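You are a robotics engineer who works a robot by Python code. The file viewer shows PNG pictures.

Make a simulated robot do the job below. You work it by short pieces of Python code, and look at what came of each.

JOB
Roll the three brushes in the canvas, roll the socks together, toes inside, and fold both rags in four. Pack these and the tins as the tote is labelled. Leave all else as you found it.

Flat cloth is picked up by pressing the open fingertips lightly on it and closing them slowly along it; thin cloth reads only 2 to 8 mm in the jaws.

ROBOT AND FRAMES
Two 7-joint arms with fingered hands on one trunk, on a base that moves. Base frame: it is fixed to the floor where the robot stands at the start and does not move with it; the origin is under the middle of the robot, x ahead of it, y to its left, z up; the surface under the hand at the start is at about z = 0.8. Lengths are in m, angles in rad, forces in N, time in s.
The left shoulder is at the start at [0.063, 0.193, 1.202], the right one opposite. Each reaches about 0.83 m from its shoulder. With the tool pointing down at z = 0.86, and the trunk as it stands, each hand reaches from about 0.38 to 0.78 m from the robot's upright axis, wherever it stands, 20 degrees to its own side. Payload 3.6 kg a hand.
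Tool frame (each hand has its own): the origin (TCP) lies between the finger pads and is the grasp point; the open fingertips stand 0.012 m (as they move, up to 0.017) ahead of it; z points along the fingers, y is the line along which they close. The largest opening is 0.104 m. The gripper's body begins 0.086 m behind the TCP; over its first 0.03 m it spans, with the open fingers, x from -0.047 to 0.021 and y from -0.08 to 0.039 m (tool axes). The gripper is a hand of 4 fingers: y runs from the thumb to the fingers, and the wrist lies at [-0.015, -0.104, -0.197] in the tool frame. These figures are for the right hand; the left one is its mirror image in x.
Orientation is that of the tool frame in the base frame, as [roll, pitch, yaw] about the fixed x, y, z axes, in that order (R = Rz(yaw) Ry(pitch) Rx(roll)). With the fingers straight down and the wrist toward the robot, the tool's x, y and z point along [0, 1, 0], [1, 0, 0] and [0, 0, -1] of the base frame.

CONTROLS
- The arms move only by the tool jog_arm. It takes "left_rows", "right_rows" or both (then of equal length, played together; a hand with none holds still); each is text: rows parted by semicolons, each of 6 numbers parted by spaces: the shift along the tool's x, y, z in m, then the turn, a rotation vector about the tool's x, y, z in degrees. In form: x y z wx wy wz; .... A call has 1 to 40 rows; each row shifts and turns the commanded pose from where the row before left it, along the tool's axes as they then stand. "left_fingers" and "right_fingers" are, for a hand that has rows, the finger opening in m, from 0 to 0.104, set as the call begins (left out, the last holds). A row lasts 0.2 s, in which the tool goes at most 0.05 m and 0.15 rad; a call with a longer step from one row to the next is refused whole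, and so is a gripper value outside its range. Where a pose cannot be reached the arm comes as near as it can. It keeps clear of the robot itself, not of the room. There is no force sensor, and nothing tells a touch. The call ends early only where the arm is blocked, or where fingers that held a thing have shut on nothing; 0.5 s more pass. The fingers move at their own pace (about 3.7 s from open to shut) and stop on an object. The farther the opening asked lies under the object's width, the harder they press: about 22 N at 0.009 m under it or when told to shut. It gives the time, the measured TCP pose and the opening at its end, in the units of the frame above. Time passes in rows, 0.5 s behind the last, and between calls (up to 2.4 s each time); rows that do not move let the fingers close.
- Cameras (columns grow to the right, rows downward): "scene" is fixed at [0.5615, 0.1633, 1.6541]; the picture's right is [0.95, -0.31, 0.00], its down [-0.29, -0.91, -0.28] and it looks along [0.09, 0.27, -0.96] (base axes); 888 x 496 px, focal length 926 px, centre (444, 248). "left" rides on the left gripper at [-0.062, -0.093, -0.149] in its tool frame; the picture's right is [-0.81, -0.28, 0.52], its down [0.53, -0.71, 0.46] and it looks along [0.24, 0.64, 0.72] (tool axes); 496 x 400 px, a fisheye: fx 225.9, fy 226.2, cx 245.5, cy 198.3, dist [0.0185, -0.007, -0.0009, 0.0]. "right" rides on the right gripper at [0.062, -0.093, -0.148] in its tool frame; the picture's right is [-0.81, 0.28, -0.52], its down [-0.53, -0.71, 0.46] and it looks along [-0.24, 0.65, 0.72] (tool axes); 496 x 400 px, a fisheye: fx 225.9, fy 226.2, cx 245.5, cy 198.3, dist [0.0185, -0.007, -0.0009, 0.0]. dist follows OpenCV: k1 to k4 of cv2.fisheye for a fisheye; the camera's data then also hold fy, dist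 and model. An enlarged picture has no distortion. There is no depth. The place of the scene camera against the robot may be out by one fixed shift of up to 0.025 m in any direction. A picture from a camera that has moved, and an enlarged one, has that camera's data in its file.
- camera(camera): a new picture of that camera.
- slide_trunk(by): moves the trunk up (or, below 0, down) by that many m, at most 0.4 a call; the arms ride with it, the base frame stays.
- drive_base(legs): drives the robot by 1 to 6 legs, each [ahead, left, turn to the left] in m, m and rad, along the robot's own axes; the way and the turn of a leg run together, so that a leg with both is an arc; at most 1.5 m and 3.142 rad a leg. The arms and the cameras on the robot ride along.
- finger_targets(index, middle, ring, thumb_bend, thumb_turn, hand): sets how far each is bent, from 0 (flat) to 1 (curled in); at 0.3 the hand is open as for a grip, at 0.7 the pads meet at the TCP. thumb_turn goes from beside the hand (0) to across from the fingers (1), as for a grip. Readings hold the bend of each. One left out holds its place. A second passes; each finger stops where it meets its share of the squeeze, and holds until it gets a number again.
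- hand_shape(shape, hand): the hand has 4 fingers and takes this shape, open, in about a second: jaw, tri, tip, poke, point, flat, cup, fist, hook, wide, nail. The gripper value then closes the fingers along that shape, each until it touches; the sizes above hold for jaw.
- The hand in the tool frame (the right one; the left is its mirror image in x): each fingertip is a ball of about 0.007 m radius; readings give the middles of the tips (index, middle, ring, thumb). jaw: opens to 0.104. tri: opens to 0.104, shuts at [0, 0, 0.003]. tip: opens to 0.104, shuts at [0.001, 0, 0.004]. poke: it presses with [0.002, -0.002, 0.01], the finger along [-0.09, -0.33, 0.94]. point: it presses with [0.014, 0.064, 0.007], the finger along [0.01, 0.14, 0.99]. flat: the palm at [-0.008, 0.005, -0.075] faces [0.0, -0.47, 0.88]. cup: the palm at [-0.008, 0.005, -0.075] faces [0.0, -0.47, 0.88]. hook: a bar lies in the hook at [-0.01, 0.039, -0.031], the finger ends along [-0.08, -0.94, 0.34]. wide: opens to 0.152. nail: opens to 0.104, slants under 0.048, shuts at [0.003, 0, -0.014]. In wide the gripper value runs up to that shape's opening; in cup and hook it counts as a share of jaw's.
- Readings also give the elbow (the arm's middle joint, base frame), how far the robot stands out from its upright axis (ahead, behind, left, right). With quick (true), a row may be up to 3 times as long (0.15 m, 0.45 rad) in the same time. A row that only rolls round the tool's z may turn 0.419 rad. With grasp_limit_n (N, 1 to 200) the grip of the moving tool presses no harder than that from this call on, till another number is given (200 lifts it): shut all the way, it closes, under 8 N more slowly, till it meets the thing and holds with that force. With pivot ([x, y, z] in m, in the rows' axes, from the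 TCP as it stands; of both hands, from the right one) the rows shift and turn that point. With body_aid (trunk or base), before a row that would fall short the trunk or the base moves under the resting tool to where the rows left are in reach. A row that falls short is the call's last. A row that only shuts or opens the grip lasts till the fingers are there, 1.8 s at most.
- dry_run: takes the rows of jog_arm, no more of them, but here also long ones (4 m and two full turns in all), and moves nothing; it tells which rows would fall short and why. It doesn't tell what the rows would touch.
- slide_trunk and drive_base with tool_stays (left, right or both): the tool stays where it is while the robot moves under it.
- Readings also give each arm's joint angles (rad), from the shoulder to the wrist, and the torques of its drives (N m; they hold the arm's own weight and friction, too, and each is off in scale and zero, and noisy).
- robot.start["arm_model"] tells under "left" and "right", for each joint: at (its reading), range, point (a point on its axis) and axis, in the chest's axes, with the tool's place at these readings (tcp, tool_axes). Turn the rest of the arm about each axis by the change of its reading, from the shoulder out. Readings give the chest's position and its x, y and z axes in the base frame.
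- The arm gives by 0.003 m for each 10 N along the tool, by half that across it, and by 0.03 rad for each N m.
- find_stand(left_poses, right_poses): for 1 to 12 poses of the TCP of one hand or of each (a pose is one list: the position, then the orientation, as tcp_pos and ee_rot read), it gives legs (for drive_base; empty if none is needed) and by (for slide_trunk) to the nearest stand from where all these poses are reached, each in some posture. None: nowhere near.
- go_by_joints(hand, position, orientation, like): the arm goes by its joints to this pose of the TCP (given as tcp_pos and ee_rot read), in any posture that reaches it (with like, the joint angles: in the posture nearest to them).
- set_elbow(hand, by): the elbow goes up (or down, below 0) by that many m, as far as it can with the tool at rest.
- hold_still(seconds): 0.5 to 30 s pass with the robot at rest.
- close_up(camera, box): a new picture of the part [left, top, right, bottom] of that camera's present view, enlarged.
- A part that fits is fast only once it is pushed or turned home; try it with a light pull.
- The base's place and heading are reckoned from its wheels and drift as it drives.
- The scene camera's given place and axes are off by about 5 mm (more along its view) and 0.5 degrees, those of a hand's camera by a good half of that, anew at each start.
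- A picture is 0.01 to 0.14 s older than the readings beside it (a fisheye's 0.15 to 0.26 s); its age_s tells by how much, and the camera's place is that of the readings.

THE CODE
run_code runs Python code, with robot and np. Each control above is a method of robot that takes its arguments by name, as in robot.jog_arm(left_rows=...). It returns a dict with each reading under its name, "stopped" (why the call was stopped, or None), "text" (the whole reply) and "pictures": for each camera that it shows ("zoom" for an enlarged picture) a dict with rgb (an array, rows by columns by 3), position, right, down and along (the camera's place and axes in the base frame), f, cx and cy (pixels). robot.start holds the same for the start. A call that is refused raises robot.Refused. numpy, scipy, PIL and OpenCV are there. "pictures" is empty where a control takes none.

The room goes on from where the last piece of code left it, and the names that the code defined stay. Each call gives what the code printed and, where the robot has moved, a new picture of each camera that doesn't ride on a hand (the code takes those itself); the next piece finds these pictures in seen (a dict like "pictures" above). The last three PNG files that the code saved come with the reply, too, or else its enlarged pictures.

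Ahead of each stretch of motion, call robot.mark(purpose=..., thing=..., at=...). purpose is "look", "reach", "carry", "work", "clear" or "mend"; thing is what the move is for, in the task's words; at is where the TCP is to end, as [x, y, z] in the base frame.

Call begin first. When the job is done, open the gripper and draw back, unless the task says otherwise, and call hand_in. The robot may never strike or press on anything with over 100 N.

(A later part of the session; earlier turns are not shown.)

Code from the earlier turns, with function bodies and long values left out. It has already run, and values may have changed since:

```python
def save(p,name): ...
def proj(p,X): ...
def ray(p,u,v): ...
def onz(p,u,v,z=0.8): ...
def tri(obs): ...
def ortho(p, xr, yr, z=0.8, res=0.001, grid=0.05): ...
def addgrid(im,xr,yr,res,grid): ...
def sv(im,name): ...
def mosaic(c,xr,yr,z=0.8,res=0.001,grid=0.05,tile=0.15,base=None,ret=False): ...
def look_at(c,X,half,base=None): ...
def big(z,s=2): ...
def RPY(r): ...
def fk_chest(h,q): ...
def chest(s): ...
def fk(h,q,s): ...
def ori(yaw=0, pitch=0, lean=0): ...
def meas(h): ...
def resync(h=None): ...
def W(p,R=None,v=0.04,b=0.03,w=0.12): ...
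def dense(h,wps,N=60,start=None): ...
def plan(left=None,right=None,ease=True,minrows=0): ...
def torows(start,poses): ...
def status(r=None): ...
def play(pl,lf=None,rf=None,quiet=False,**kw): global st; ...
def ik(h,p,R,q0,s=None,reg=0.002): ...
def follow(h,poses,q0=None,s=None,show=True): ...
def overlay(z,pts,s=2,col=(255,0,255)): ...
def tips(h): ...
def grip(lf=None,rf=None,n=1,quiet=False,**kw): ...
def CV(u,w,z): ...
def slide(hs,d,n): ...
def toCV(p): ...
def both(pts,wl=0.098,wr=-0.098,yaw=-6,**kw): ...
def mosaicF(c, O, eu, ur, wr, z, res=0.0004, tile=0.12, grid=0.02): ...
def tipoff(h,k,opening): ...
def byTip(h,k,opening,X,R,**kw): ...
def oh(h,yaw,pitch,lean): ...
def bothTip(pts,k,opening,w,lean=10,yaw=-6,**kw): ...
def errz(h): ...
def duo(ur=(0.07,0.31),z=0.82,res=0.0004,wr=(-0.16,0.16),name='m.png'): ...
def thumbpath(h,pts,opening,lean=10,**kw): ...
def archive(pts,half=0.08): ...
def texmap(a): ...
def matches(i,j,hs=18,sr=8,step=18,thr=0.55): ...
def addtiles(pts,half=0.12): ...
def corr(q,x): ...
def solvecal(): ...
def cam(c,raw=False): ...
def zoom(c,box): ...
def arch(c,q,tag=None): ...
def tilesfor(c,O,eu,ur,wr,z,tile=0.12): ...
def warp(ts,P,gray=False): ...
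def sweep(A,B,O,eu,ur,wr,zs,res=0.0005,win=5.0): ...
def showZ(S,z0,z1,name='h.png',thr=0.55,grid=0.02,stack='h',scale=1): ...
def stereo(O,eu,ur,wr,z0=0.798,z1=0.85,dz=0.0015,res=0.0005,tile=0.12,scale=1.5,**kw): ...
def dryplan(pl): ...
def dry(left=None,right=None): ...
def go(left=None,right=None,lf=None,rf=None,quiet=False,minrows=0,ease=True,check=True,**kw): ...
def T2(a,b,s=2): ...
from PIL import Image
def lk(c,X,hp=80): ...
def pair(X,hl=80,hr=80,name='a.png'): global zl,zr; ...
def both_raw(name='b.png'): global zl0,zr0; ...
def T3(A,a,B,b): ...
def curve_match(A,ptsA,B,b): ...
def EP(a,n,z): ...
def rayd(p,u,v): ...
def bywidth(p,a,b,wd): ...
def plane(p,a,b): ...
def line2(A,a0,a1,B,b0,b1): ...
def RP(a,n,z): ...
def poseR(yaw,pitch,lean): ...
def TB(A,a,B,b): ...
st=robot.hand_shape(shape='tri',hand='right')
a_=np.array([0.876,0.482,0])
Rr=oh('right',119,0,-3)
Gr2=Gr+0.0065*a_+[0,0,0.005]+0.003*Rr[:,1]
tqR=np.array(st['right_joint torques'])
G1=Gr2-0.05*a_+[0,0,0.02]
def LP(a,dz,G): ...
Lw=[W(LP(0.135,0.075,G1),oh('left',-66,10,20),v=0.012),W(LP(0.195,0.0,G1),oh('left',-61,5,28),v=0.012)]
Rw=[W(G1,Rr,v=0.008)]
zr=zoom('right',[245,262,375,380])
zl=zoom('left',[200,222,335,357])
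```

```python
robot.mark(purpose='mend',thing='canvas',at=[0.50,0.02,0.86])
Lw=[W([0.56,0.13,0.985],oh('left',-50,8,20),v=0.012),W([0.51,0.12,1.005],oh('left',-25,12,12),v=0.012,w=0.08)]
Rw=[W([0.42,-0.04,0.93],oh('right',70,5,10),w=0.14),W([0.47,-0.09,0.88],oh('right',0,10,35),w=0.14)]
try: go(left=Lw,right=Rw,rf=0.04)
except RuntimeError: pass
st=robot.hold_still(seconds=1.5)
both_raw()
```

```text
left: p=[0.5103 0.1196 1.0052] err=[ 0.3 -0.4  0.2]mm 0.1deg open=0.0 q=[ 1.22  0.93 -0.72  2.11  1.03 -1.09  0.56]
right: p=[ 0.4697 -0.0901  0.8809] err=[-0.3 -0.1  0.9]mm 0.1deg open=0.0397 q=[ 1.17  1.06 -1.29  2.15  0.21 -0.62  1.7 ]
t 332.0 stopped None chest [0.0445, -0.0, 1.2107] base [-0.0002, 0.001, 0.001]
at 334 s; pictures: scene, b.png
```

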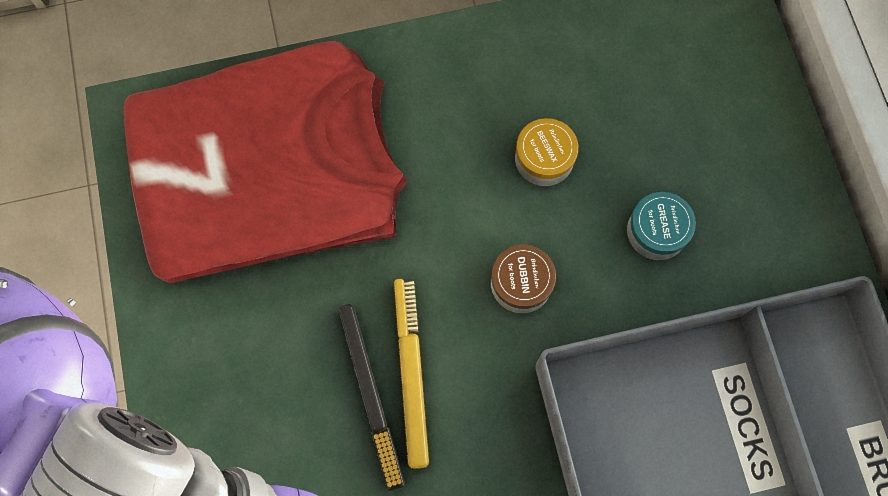

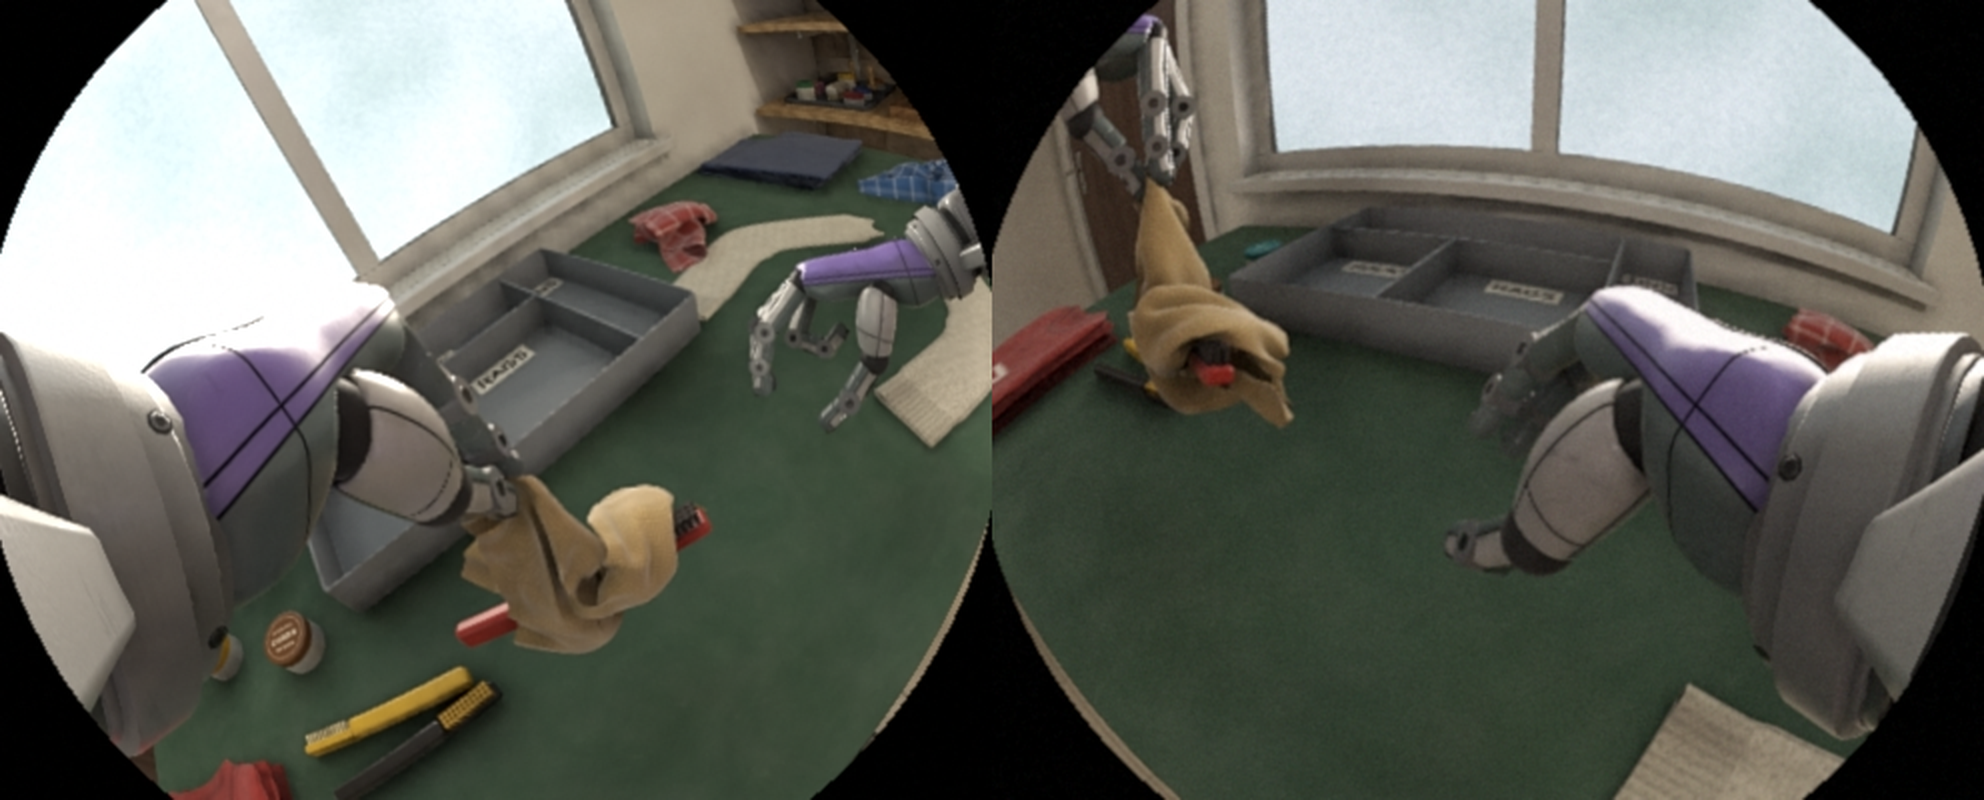

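```python
zr=zoom('right',[62,125,162,225]); zl=zoom('left',[225,220,360,355])
Image.fromarray(np.hstack([np.array(big(zl)),np.array(big(zr))]).astype(np.uint8)).save('a.png')
```

```text
at 334 s; pictures: a.png
```

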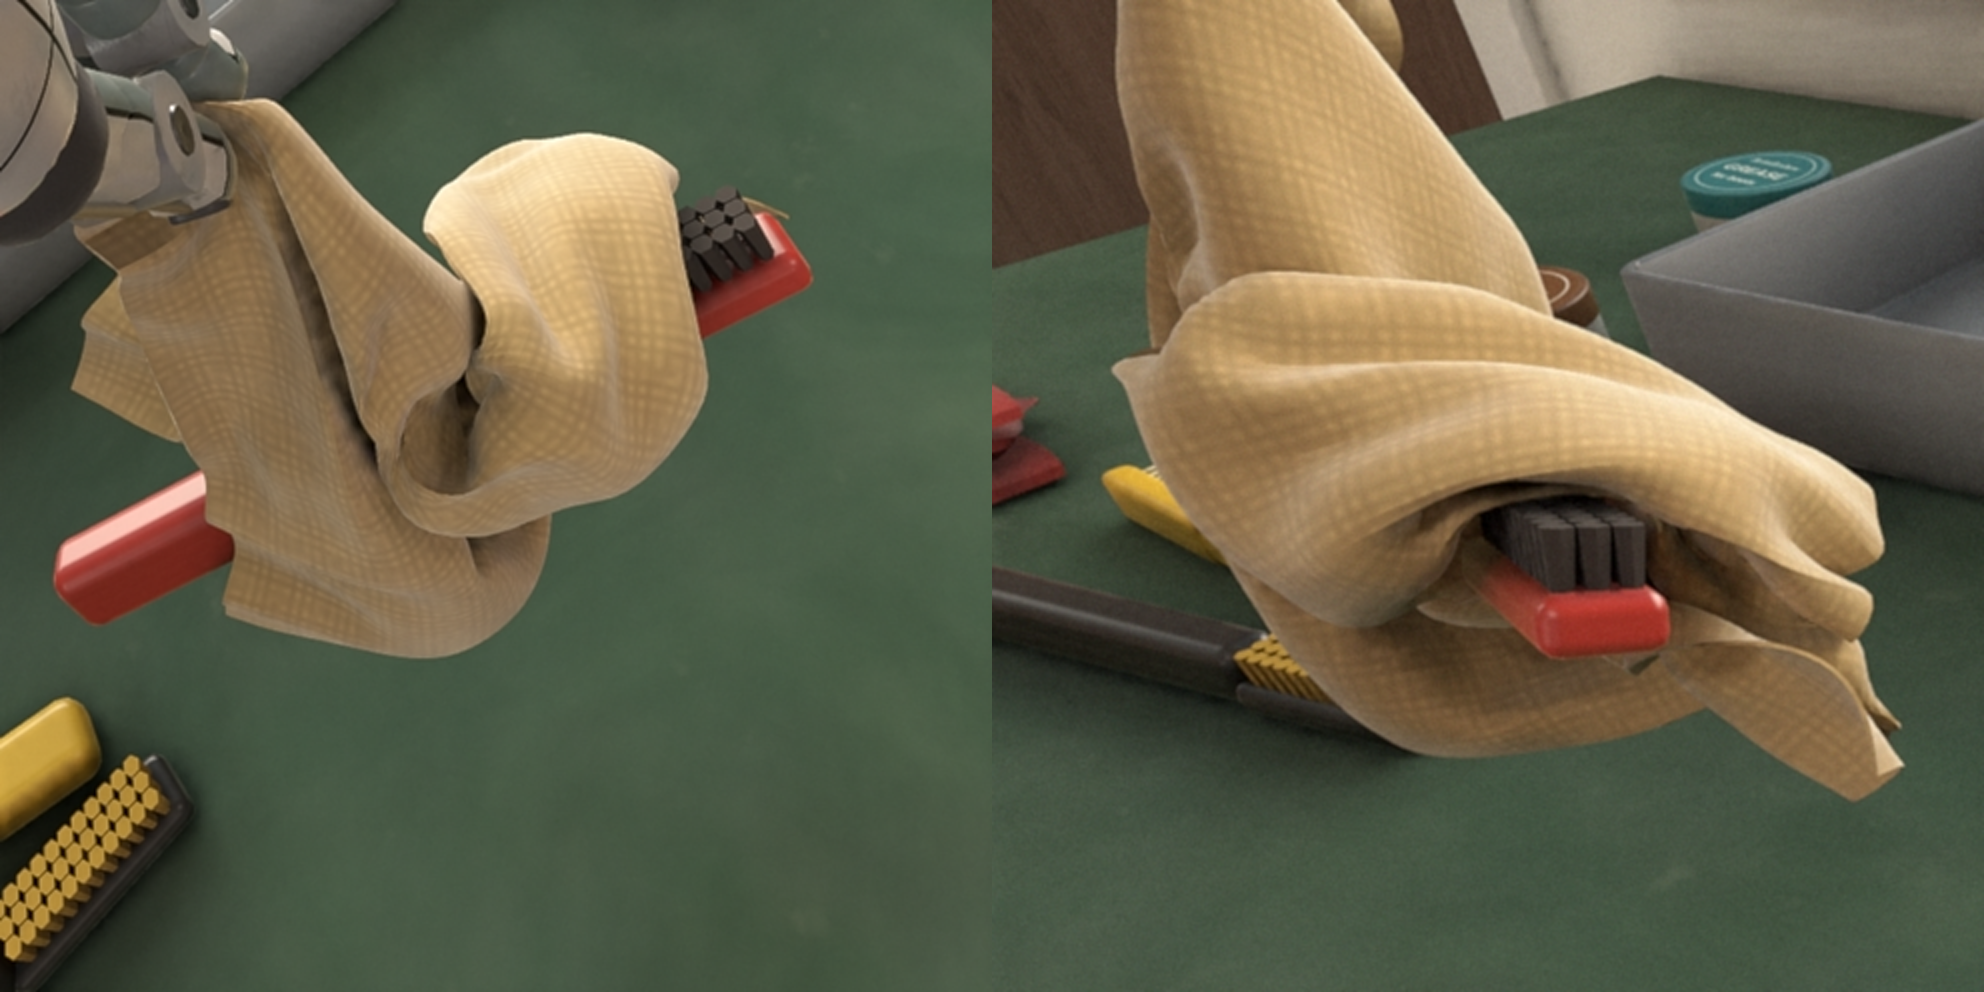

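```python
print(TB(zl,(798,258),zr,(555,603)), np.round(onz(zl,75/2,585/2,0.875),3),np.round(onz(zl,75/2,585/2,0.89),3))
for yw in [-130,-150,-165]:
    Lw=[W([0.49,0.12,1.0],oh('left',-80,8,5),w=0.13),W([0.45,0.10,0.99],oh('left',yw,5,-5),w=0.13),W([0.40,0.20,0.90],oh('left',yw,5,-20))]
    print(yw,dry(Lw,None))
    follow('left',[(np.array([0.49,0.12,1.0]),oh('left',-80,8,5)),(np.array([0.45,0.10,0.99]),oh('left',yw,5,-5)),(np.array([0.40,0.20,0.90]),oh('left',yw,5,-20))])
```

```text
(array([0.461 , 0.0462, 0.916 ]), array([0.0004, 0.0004])) [0.544 0.189 0.875] [0.535 0.186 0.89 ]
-130 True
[0.49 0.12 1.  ] [ 1.32  0.72 -0.62  1.7   1.66 -1.48 -0.65] err 0.000 0.00 elbow [0.27 0.38 1.06]
[0.45 0.1  0.99] [ 1.42  0.56 -0.72  1.58  1.79 -1.85 -1.33] err 0.000 0.00 elbow [0.3  0.34 1.07]
[0.4 0.2 0.9] [ 0.89  0.94 -0.46  1.82  1.82 -1.59 -1.8 ] err 0.000 0.00 elbow [0.17 0.44 1.04]
-150 True
[0.49 0.12 1.  ] [ 1.32  0.72 -0.62  1.7   1.66 -1.48 -0.65] err 0.000 0.00 elbow [0.27 0.38 1.06]
[0.45 0.1  0.99] [ 1.54  0.49 -0.87  1.42  1.86 -2.   -1.63] err 0.000 0.00 elbow [0.33 0.32 1.09]
[0.4 0.2 0.9] [ 1.14  0.89 -0.72  1.66  1.89 -1.77 -2.07] err 0.000 0.00 elbow [0.21 0.42 1.06]
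-165 True
[0.49 0.12 1.  ] [ 1.32  0.72 -0.62  1.7   1.66 -1.48 -0.65] err 0.000 0.00 elbow [0.27 0.38 1.06]
[0.45 0.1  0.99] [ 1.73  0.48 -1.18  1.33  2.   -2.   -1.9 ] err 0.000 0.00 elbow [0.34 0.31 1.13]
[0.4 0.2 0.9] [ 1.43  0.9  -1.11  1.57  2.   -1.79 -2.31] err 0.000 0.00 elbow [0.25 0.42 1.1 ]
at 334 s; pictures: scene
```

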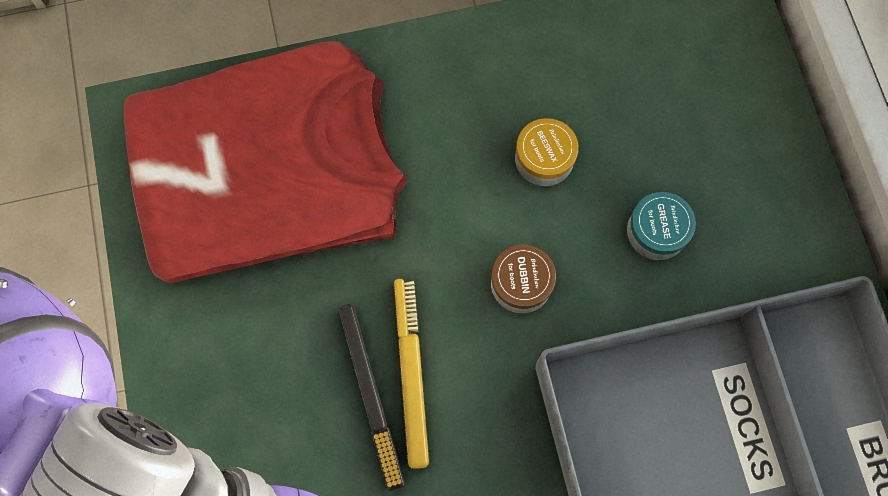

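```python
robot.mark(purpose='mend',thing='red brush',at=[0.49,0.05,0.88])
st=robot.hand_shape(shape='jaw',hand='right')
Lw=[W([0.48,0.125,1.0],oh('left',-80,12,6),w=0.1),W([0.45,0.115,0.995],oh('left',-140,14,0),w=0.1)]
Rw=[W([0.53,-0.05,0.90],oh('right',35,0,12),v=0.01,w=0.06)]
try: go(left=Lw,right=Rw,rf=0.04)
except RuntimeError: pass
st=robot.hold_still(seconds=1.5)
both_raw()
```

```text
left: p=[0.45   0.1149 0.9953] err=[ 0.  -0.1  0.3]mm 0.3deg open=0.0 q=[ 1.63  0.57 -1.04  1.3   2.08 -1.91 -1.57]
right: p=[ 0.5293 -0.0501  0.9002] err=[-0.7 -0.1  0.2]mm 0.1deg open=0.0386 q=[ 1.86  0.74 -1.74  1.75  1.26 -0.67  0.58]
t 339.2 stopped None chest [0.0442, 0.0, 1.2116] base [-0.0002, 0.001, 0.001]
at 341 s; pictures: scene, b.png
```

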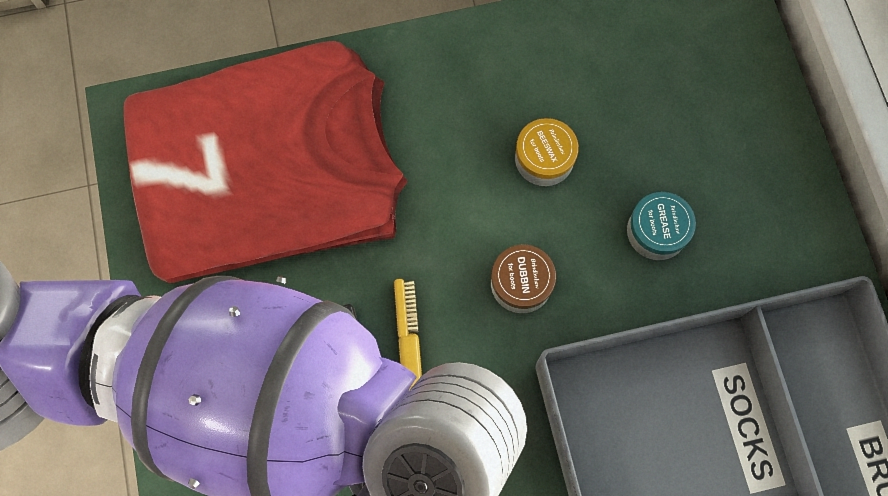

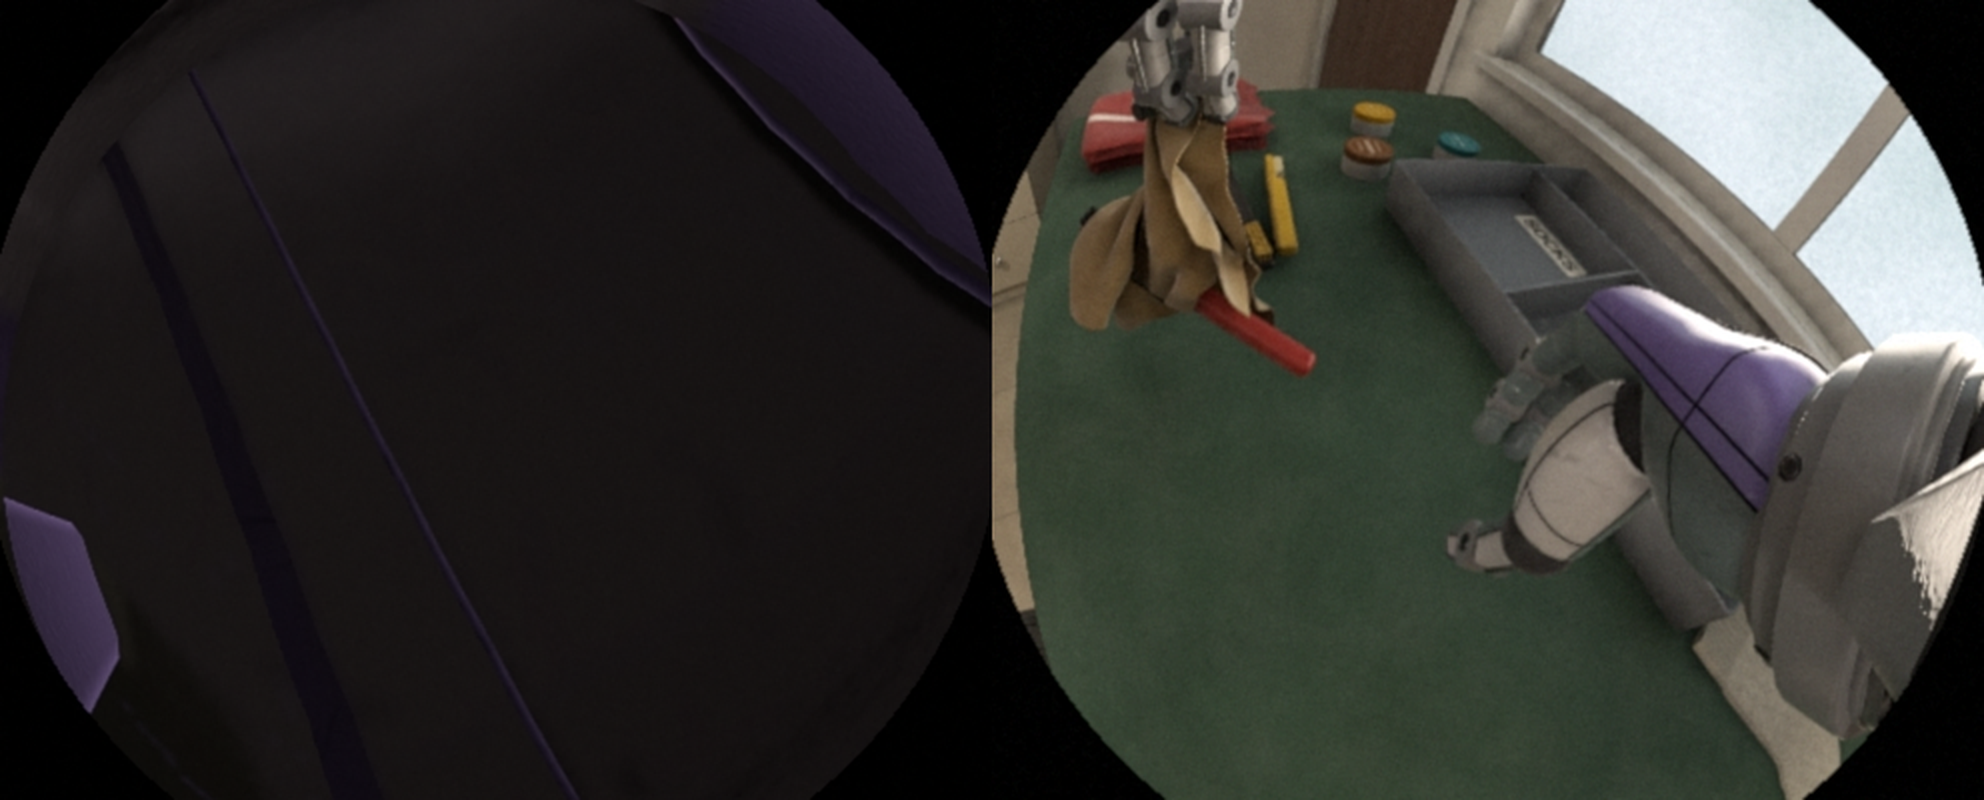

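```python
zA=zoom('right',[35,70,170,205]); sv(big(zA),'a.png')
```

```text
at 341 s; pictures: a.png
```

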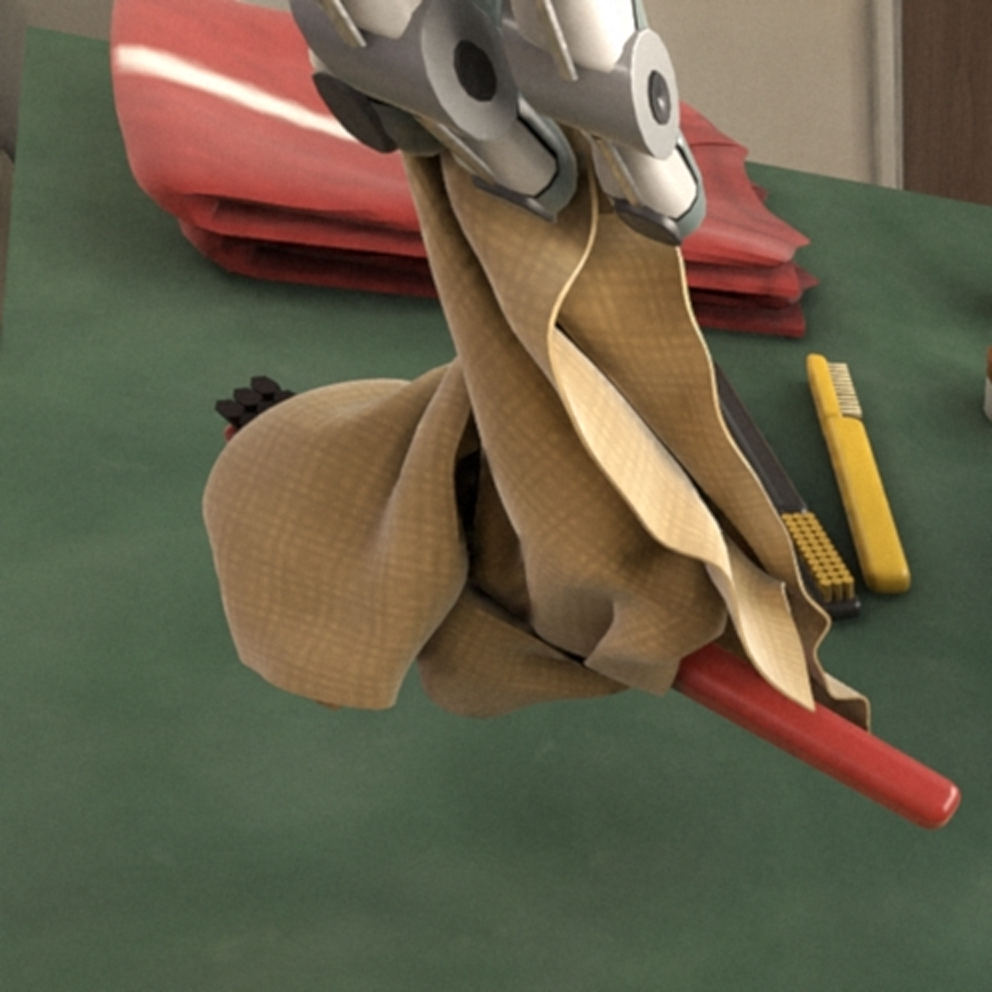

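```python
for zz in [0.86,0.87,0.88]: print(np.round(onz(zA,940/2,803/2,zz),4),np.round(onz(zA,700/2,672/2,zz+0.013),4))
print(np.round(onz(zA,250/2,392/2,0.917),4))
for wd in [0.015,0.0165]: print(np.round(bywidth(zA,(925,765),(897,812),wd),4),np.round(bywidth(zA,(760,680),(732,722),wd),4))
go(right=[W([0.525,0.035,0.905],oh('right',50,0,8),v=0.02)])
zr=lk('right',np.array([0.50,0.085,0.875]),70); sv(big(zr),'a.png')
```

```text
[0.5035 0.062  0.86  ] [0.4612 0.117  0.873 ]
[0.5001 0.0551 0.87  ] [0.4597 0.1067 0.883 ]
[0.4966 0.0481 0.88  ] [0.4582 0.0963 0.893 ]
[0.4036 0.1729 0.917 ]
[0.4939 0.0596 0.8741] [0.4711 0.1204 0.8554]
[0.5    0.0735 0.8552] [0.4749 0.1404 0.8347]
left: p=[0.45   0.1147 0.9955] err=[ 0.  -0.3  0.5]mm 0.3deg open=0.0 q=[ 1.65  0.57 -1.07  1.31  2.1  -1.89 -1.58]
right: p=[0.5243 0.0342 0.9059] err=[-0.7 -0.8  0.9]mm 0.2deg open=0.0386 q=[ 1.9   0.5  -1.74  1.62  1.37 -0.7   0.37]
t 342.5 stopped None chest [0.0444, -0.0001, 1.2105] base [-0.0002, 0.001, 0.001]
at 342 s; pictures: scene, a.png
```

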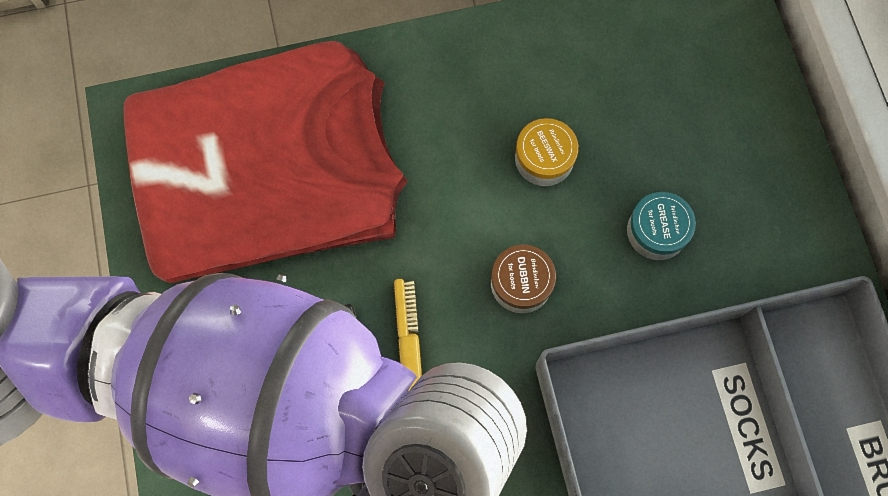

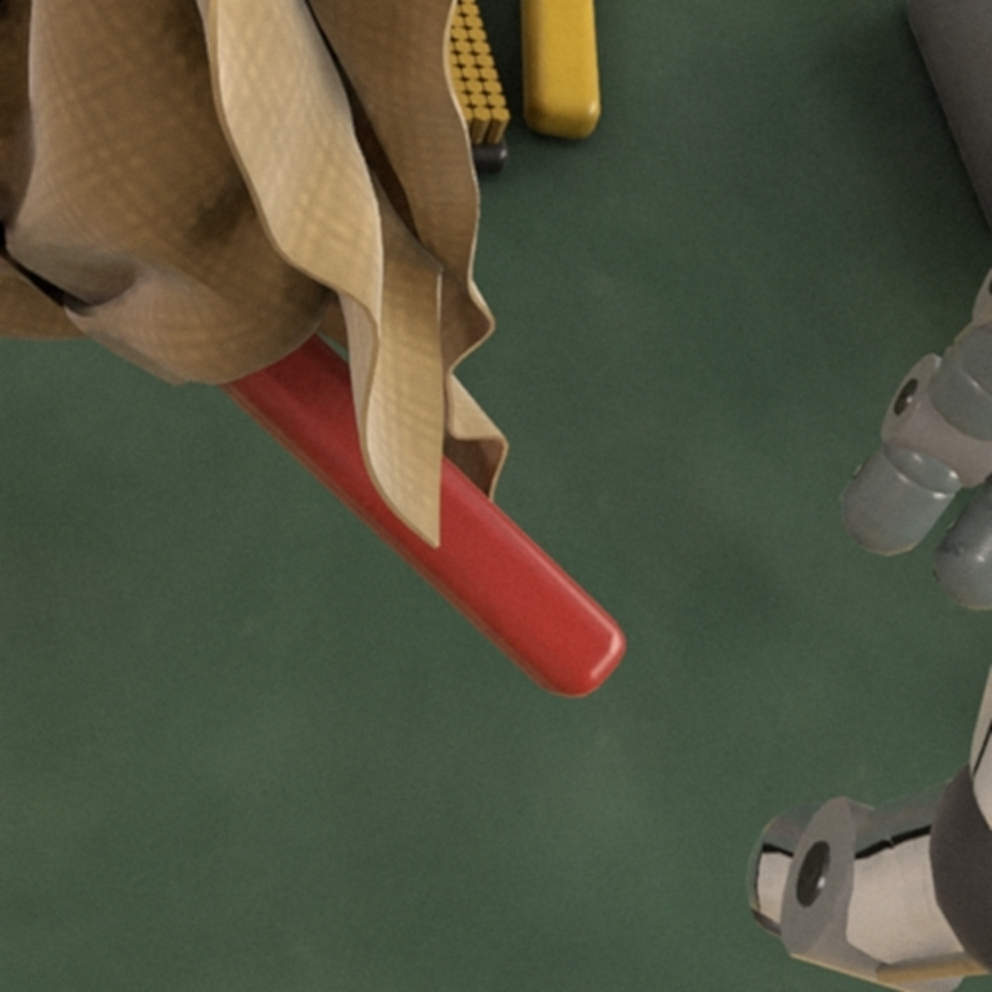

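```python
print('end hl',TB(zA,(953,792),zr,(615,638)))
print('end ctr',TB(zA,(945,808),zr,(598,668)))
print('corner D',TB(zA,(815,709),zr,(438,546)))
print('corner A',TB(zA,(868,703),zr,(507,444)))
print('cloth low',TB(zA,(668,693),zr,(178,385)))
n_,c_=plane(zA,(700,672),(930,802))
for b in [(280,365),(440,520),(585,660)]:
    d=rayd(zr,b[0]/2,b[1]/2); o=np.array(zr['position']); print(np.round(o+d*(c_-n_@o)/(n_@d),4))
```

```text
end hl (array([0.5072, 0.0615, 0.8642]), array([0.0001, 0.0001]))
end ctr (array([0.5031, 0.0574, 0.8636]), array([0.0003, 0.0003]))
corner D (array([0.4722, 0.0605, 0.9109]), array([0.0006, 0.0006]))
corner A (array([0.4962, 0.0937, 0.873 ]), array([0.0002, 0.0002]))
cloth low (array([0.4511, 0.1071, 0.8773]), array([0.0005, 0.0005]))
[0.4666 0.116  0.8663]
[0.4858 0.0871 0.8625]
[0.5035 0.0609 0.8587]
at 342 s; pictures: none, as the robot has not moved
```

```python
ah=np.array([-0.555,0.832,0]); Eh=np.array([0.504,0.058,0.860])
Rr=oh('right',34,0,12)
Gr=Eh+0.024*ah+[0,0,0.004]
go(right=[W(Eh-0.012*ah+[0,0,0.008],Rr,v=0.015,b=0.01),W(Gr,Rr,v=0.008)],rf=0.036,quiet=True)
z3=lk('right',Gr,55)
try: grip(rf=0.0,n=2,grasp_limit_n=25)
except RuntimeError: pass
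zr=lk('right',Gr,55)
Image.fromarray(np.hstack([np.array(big(z3)),np.array(big(zr))]).astype(np.uint8)).save('a.png')
```

```text
left: p=[0.45   0.1148 0.9954] err=[ 0.  -0.2  0.4]mm 0.3deg open=0.0 q=[ 1.64  0.57 -1.07  1.3   2.1  -1.89 -1.58]
right: p=[0.4904 0.0771 0.8645] err=[-0.3 -0.9  0.5]mm 0.2deg open=0.0055 q=[ 1.76  0.42 -1.73  1.73  0.87 -0.79  1.04]
t 346.9 stopped None chest [0.0444, 0.0, 1.2109] base [-0.0002, 0.001, 0.001]
at 347 s; pictures: scene, a.png
```

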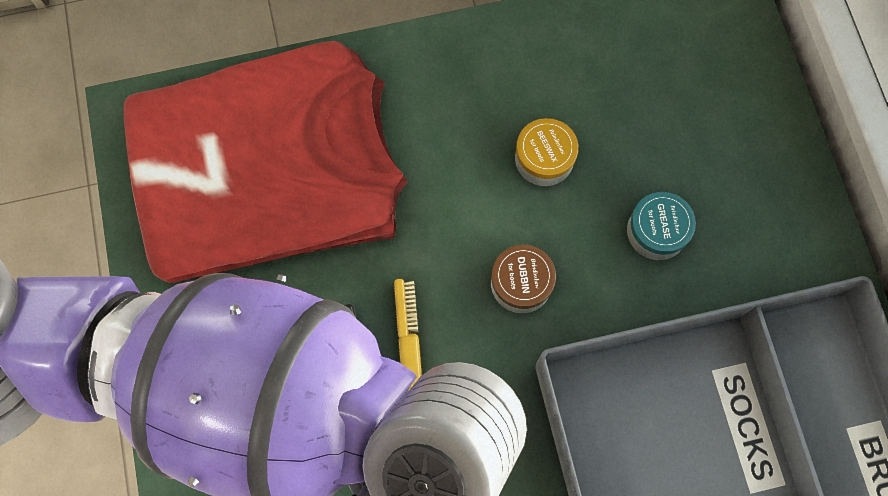

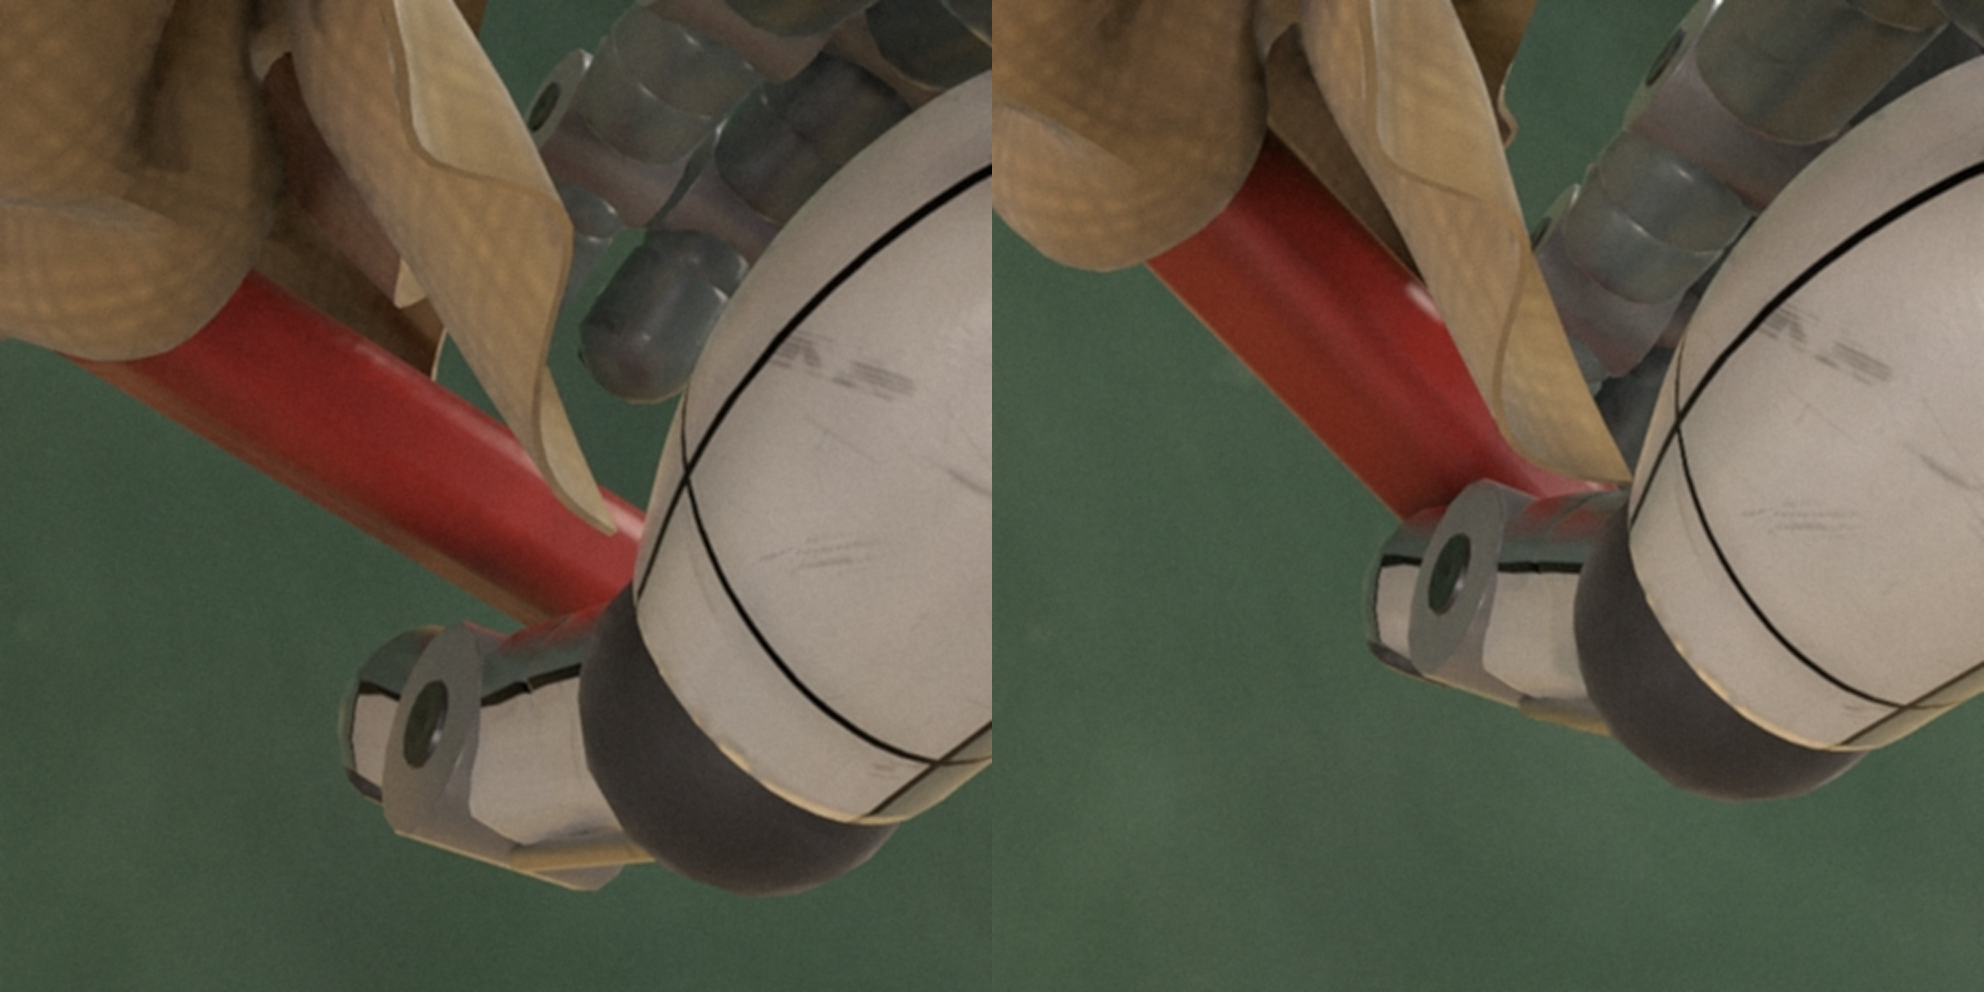

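```python
Rr=oh('right',28,0,12)
G1=np.array([0.535,-0.045,0.885])
Lw=[W([0.455,0.13,0.985],oh('left',-115,10,5),v=0.006,w=0.08),W([0.465,0.155,0.935],oh('left',-85,10,10),v=0.008,w=0.08)]
Rw=[W(G1,Rr,v=0.012)]
try: go(left=Lw,right=Rw)
except RuntimeError: pass
both_raw(); pair(np.array([0.49,0.07,0.90]),85,85)
```

```text
left: p=[0.4658 0.1541 0.9358] err=[ 0.8 -0.9  0.8]mm 0.2deg open=0.0 q=[ 1.42  0.92 -1.03  1.6   2.   -1.27 -0.97]
right: p=[ 0.5339 -0.045   0.8861] err=[-1.1  0.   1.1]mm 0.4deg open=0.0042 q=[ 1.84  0.71 -1.75  1.76  1.07 -0.69  0.84]
t 353.2 stopped None chest [0.0444, 0.0, 1.2109] base [-0.0002, 0.001, 0.001]
right pic starts at col 992 (992, 992, 3) (992, 992, 3)
at 355 s; pictures: scene, b.png, a.png
```

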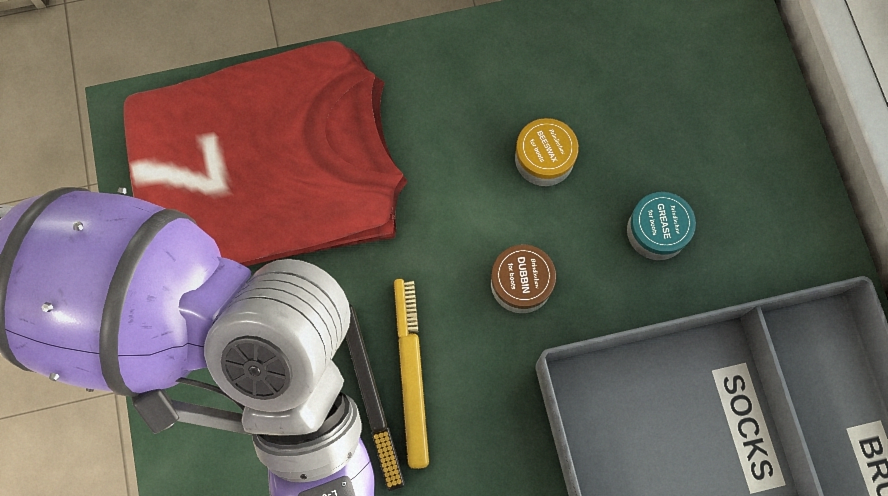

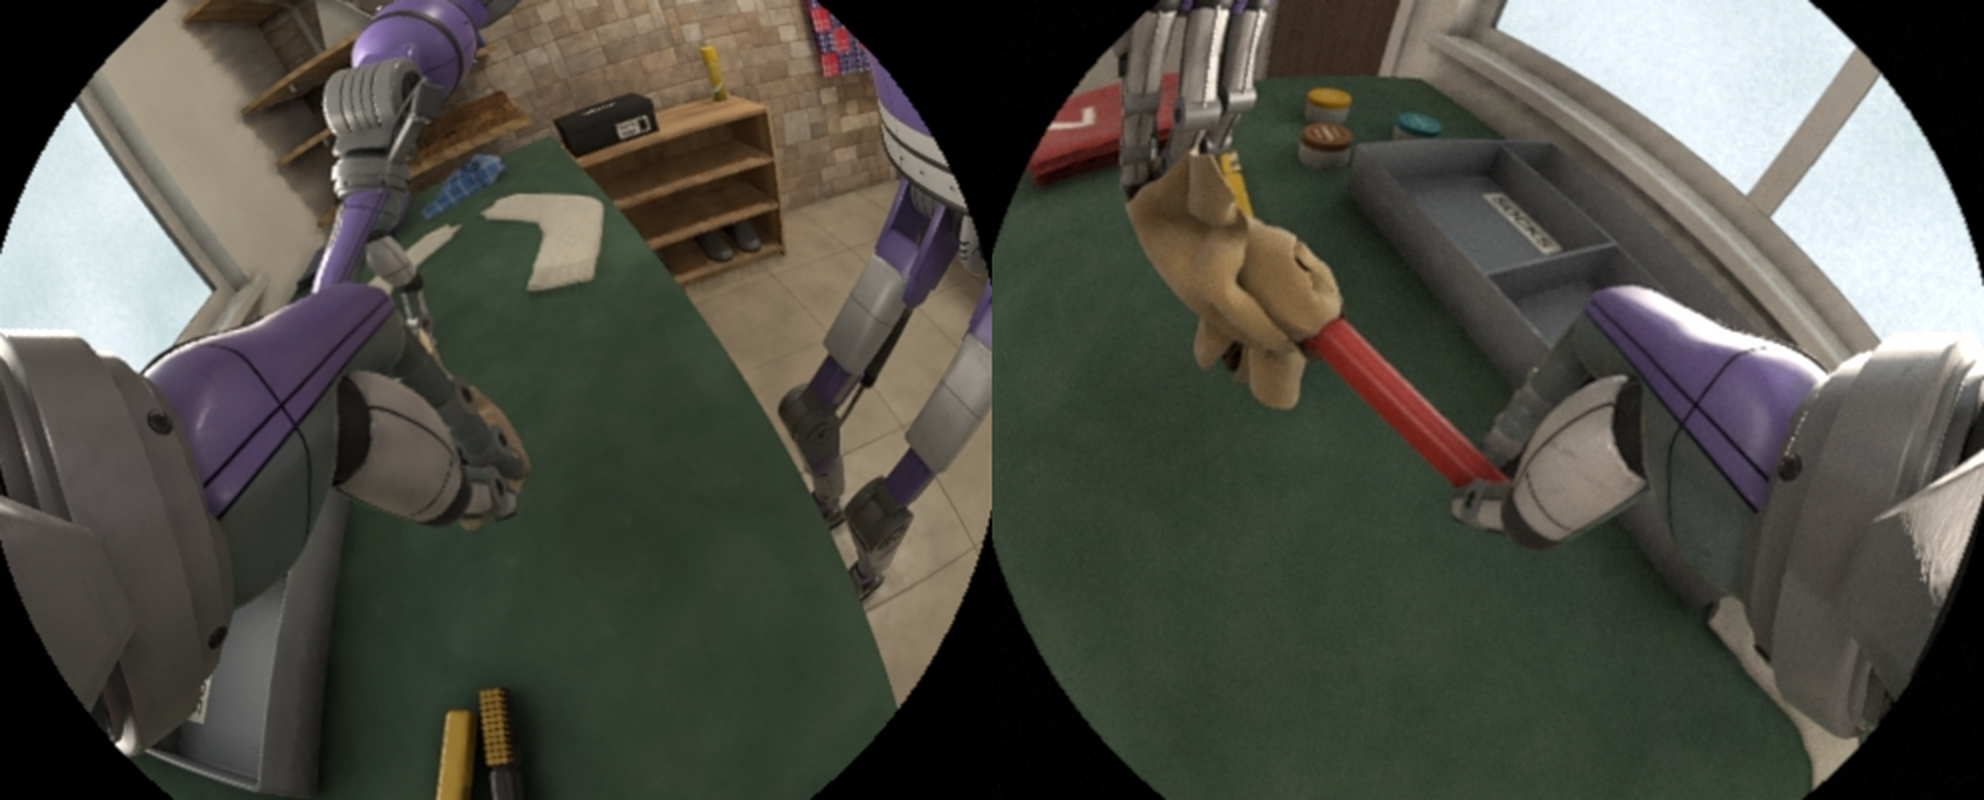

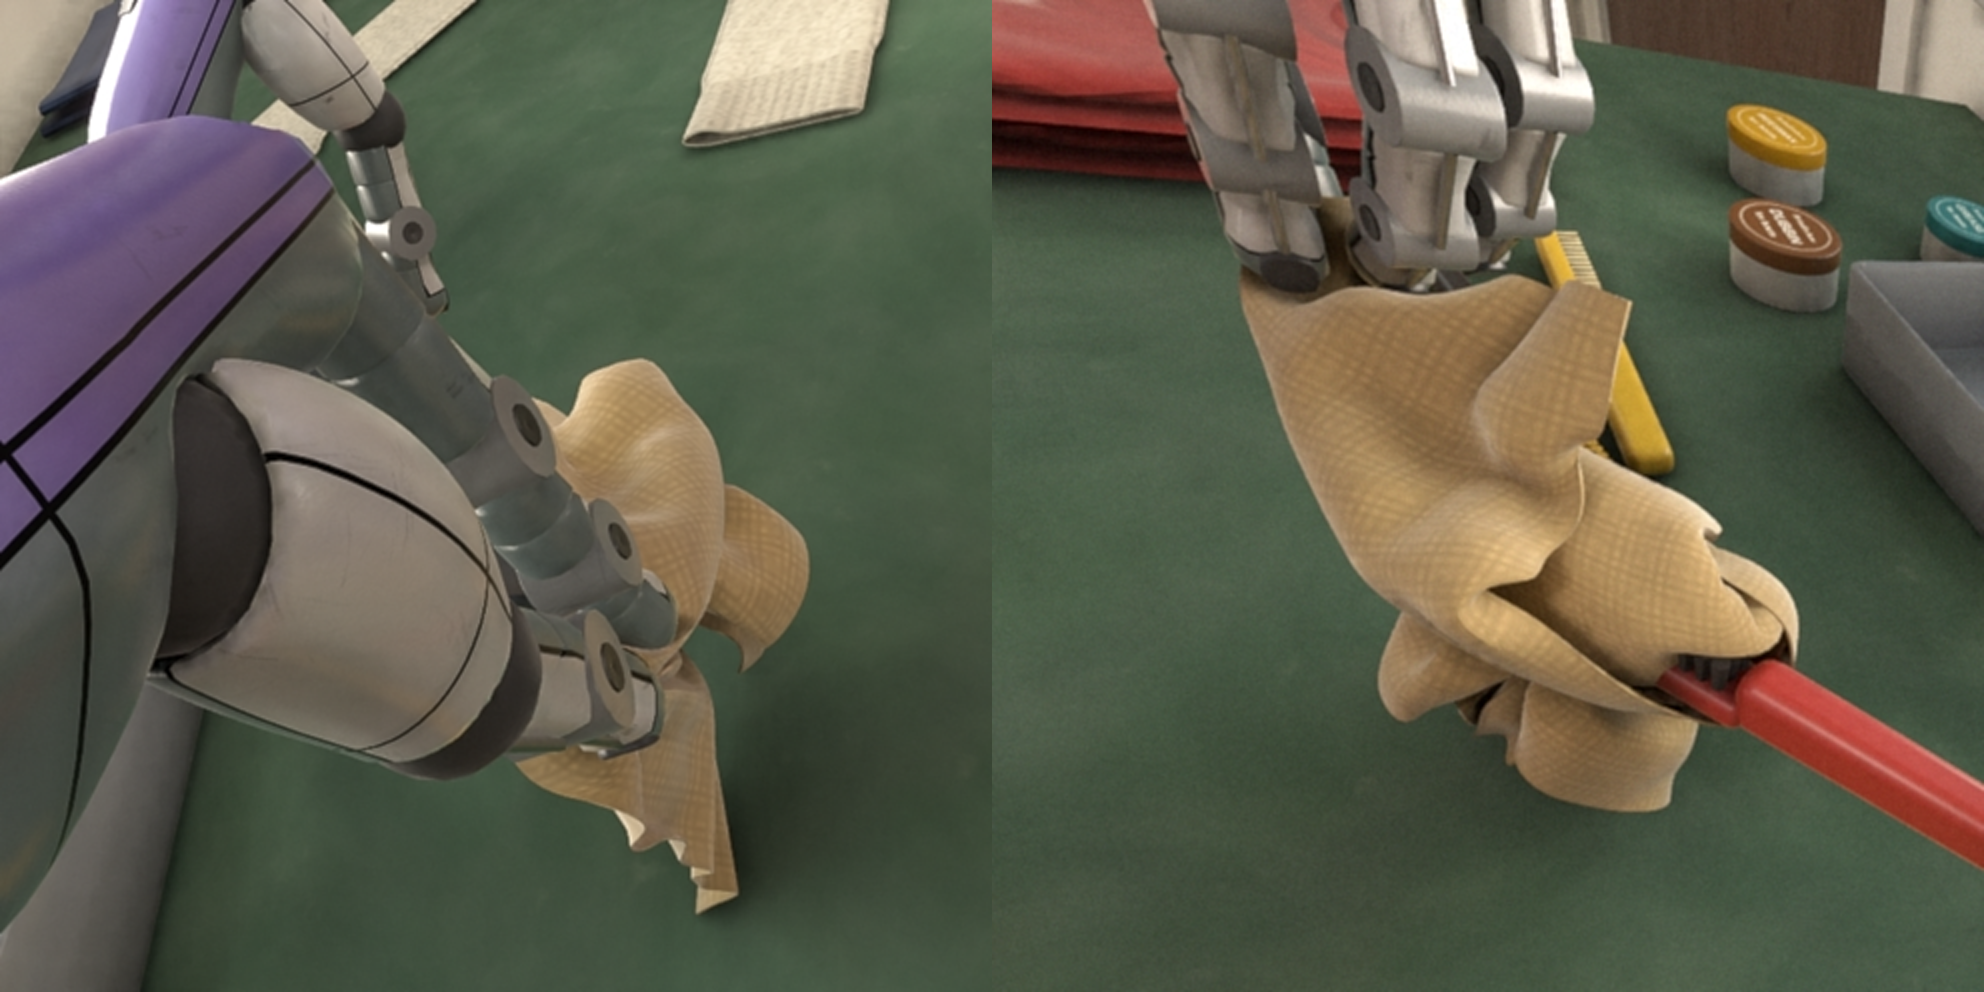

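```python
Lw=[W([0.46,0.18,0.94],oh('left',-75,10,10),v=0.004)]
Rw=[W(G1+[0.012,-0.045,0.0],Rr,v=0.007)]
try: go(left=Lw,right=Rw)
except RuntimeError: pass
both_raw()
```

```text
left: p=[0.4603 0.1784 0.9397] err=[ 0.3 -1.6 -0.3]mm 0.2deg open=0.0 q=[ 1.36  1.05 -1.    1.7   1.99 -1.15 -0.86]
right: p=[ 0.5459 -0.0882  0.8863] err=[-1.1  1.8  1.3]mm 0.4deg open=0.0032 q=[ 1.85  0.8  -1.75  1.72  1.21 -0.64  0.65]
t 359.9 stopped None chest [0.0445, 0.0, 1.2109] base [-0.0002, 0.001, 0.001]
at 360 s; pictures: scene, b.png
```

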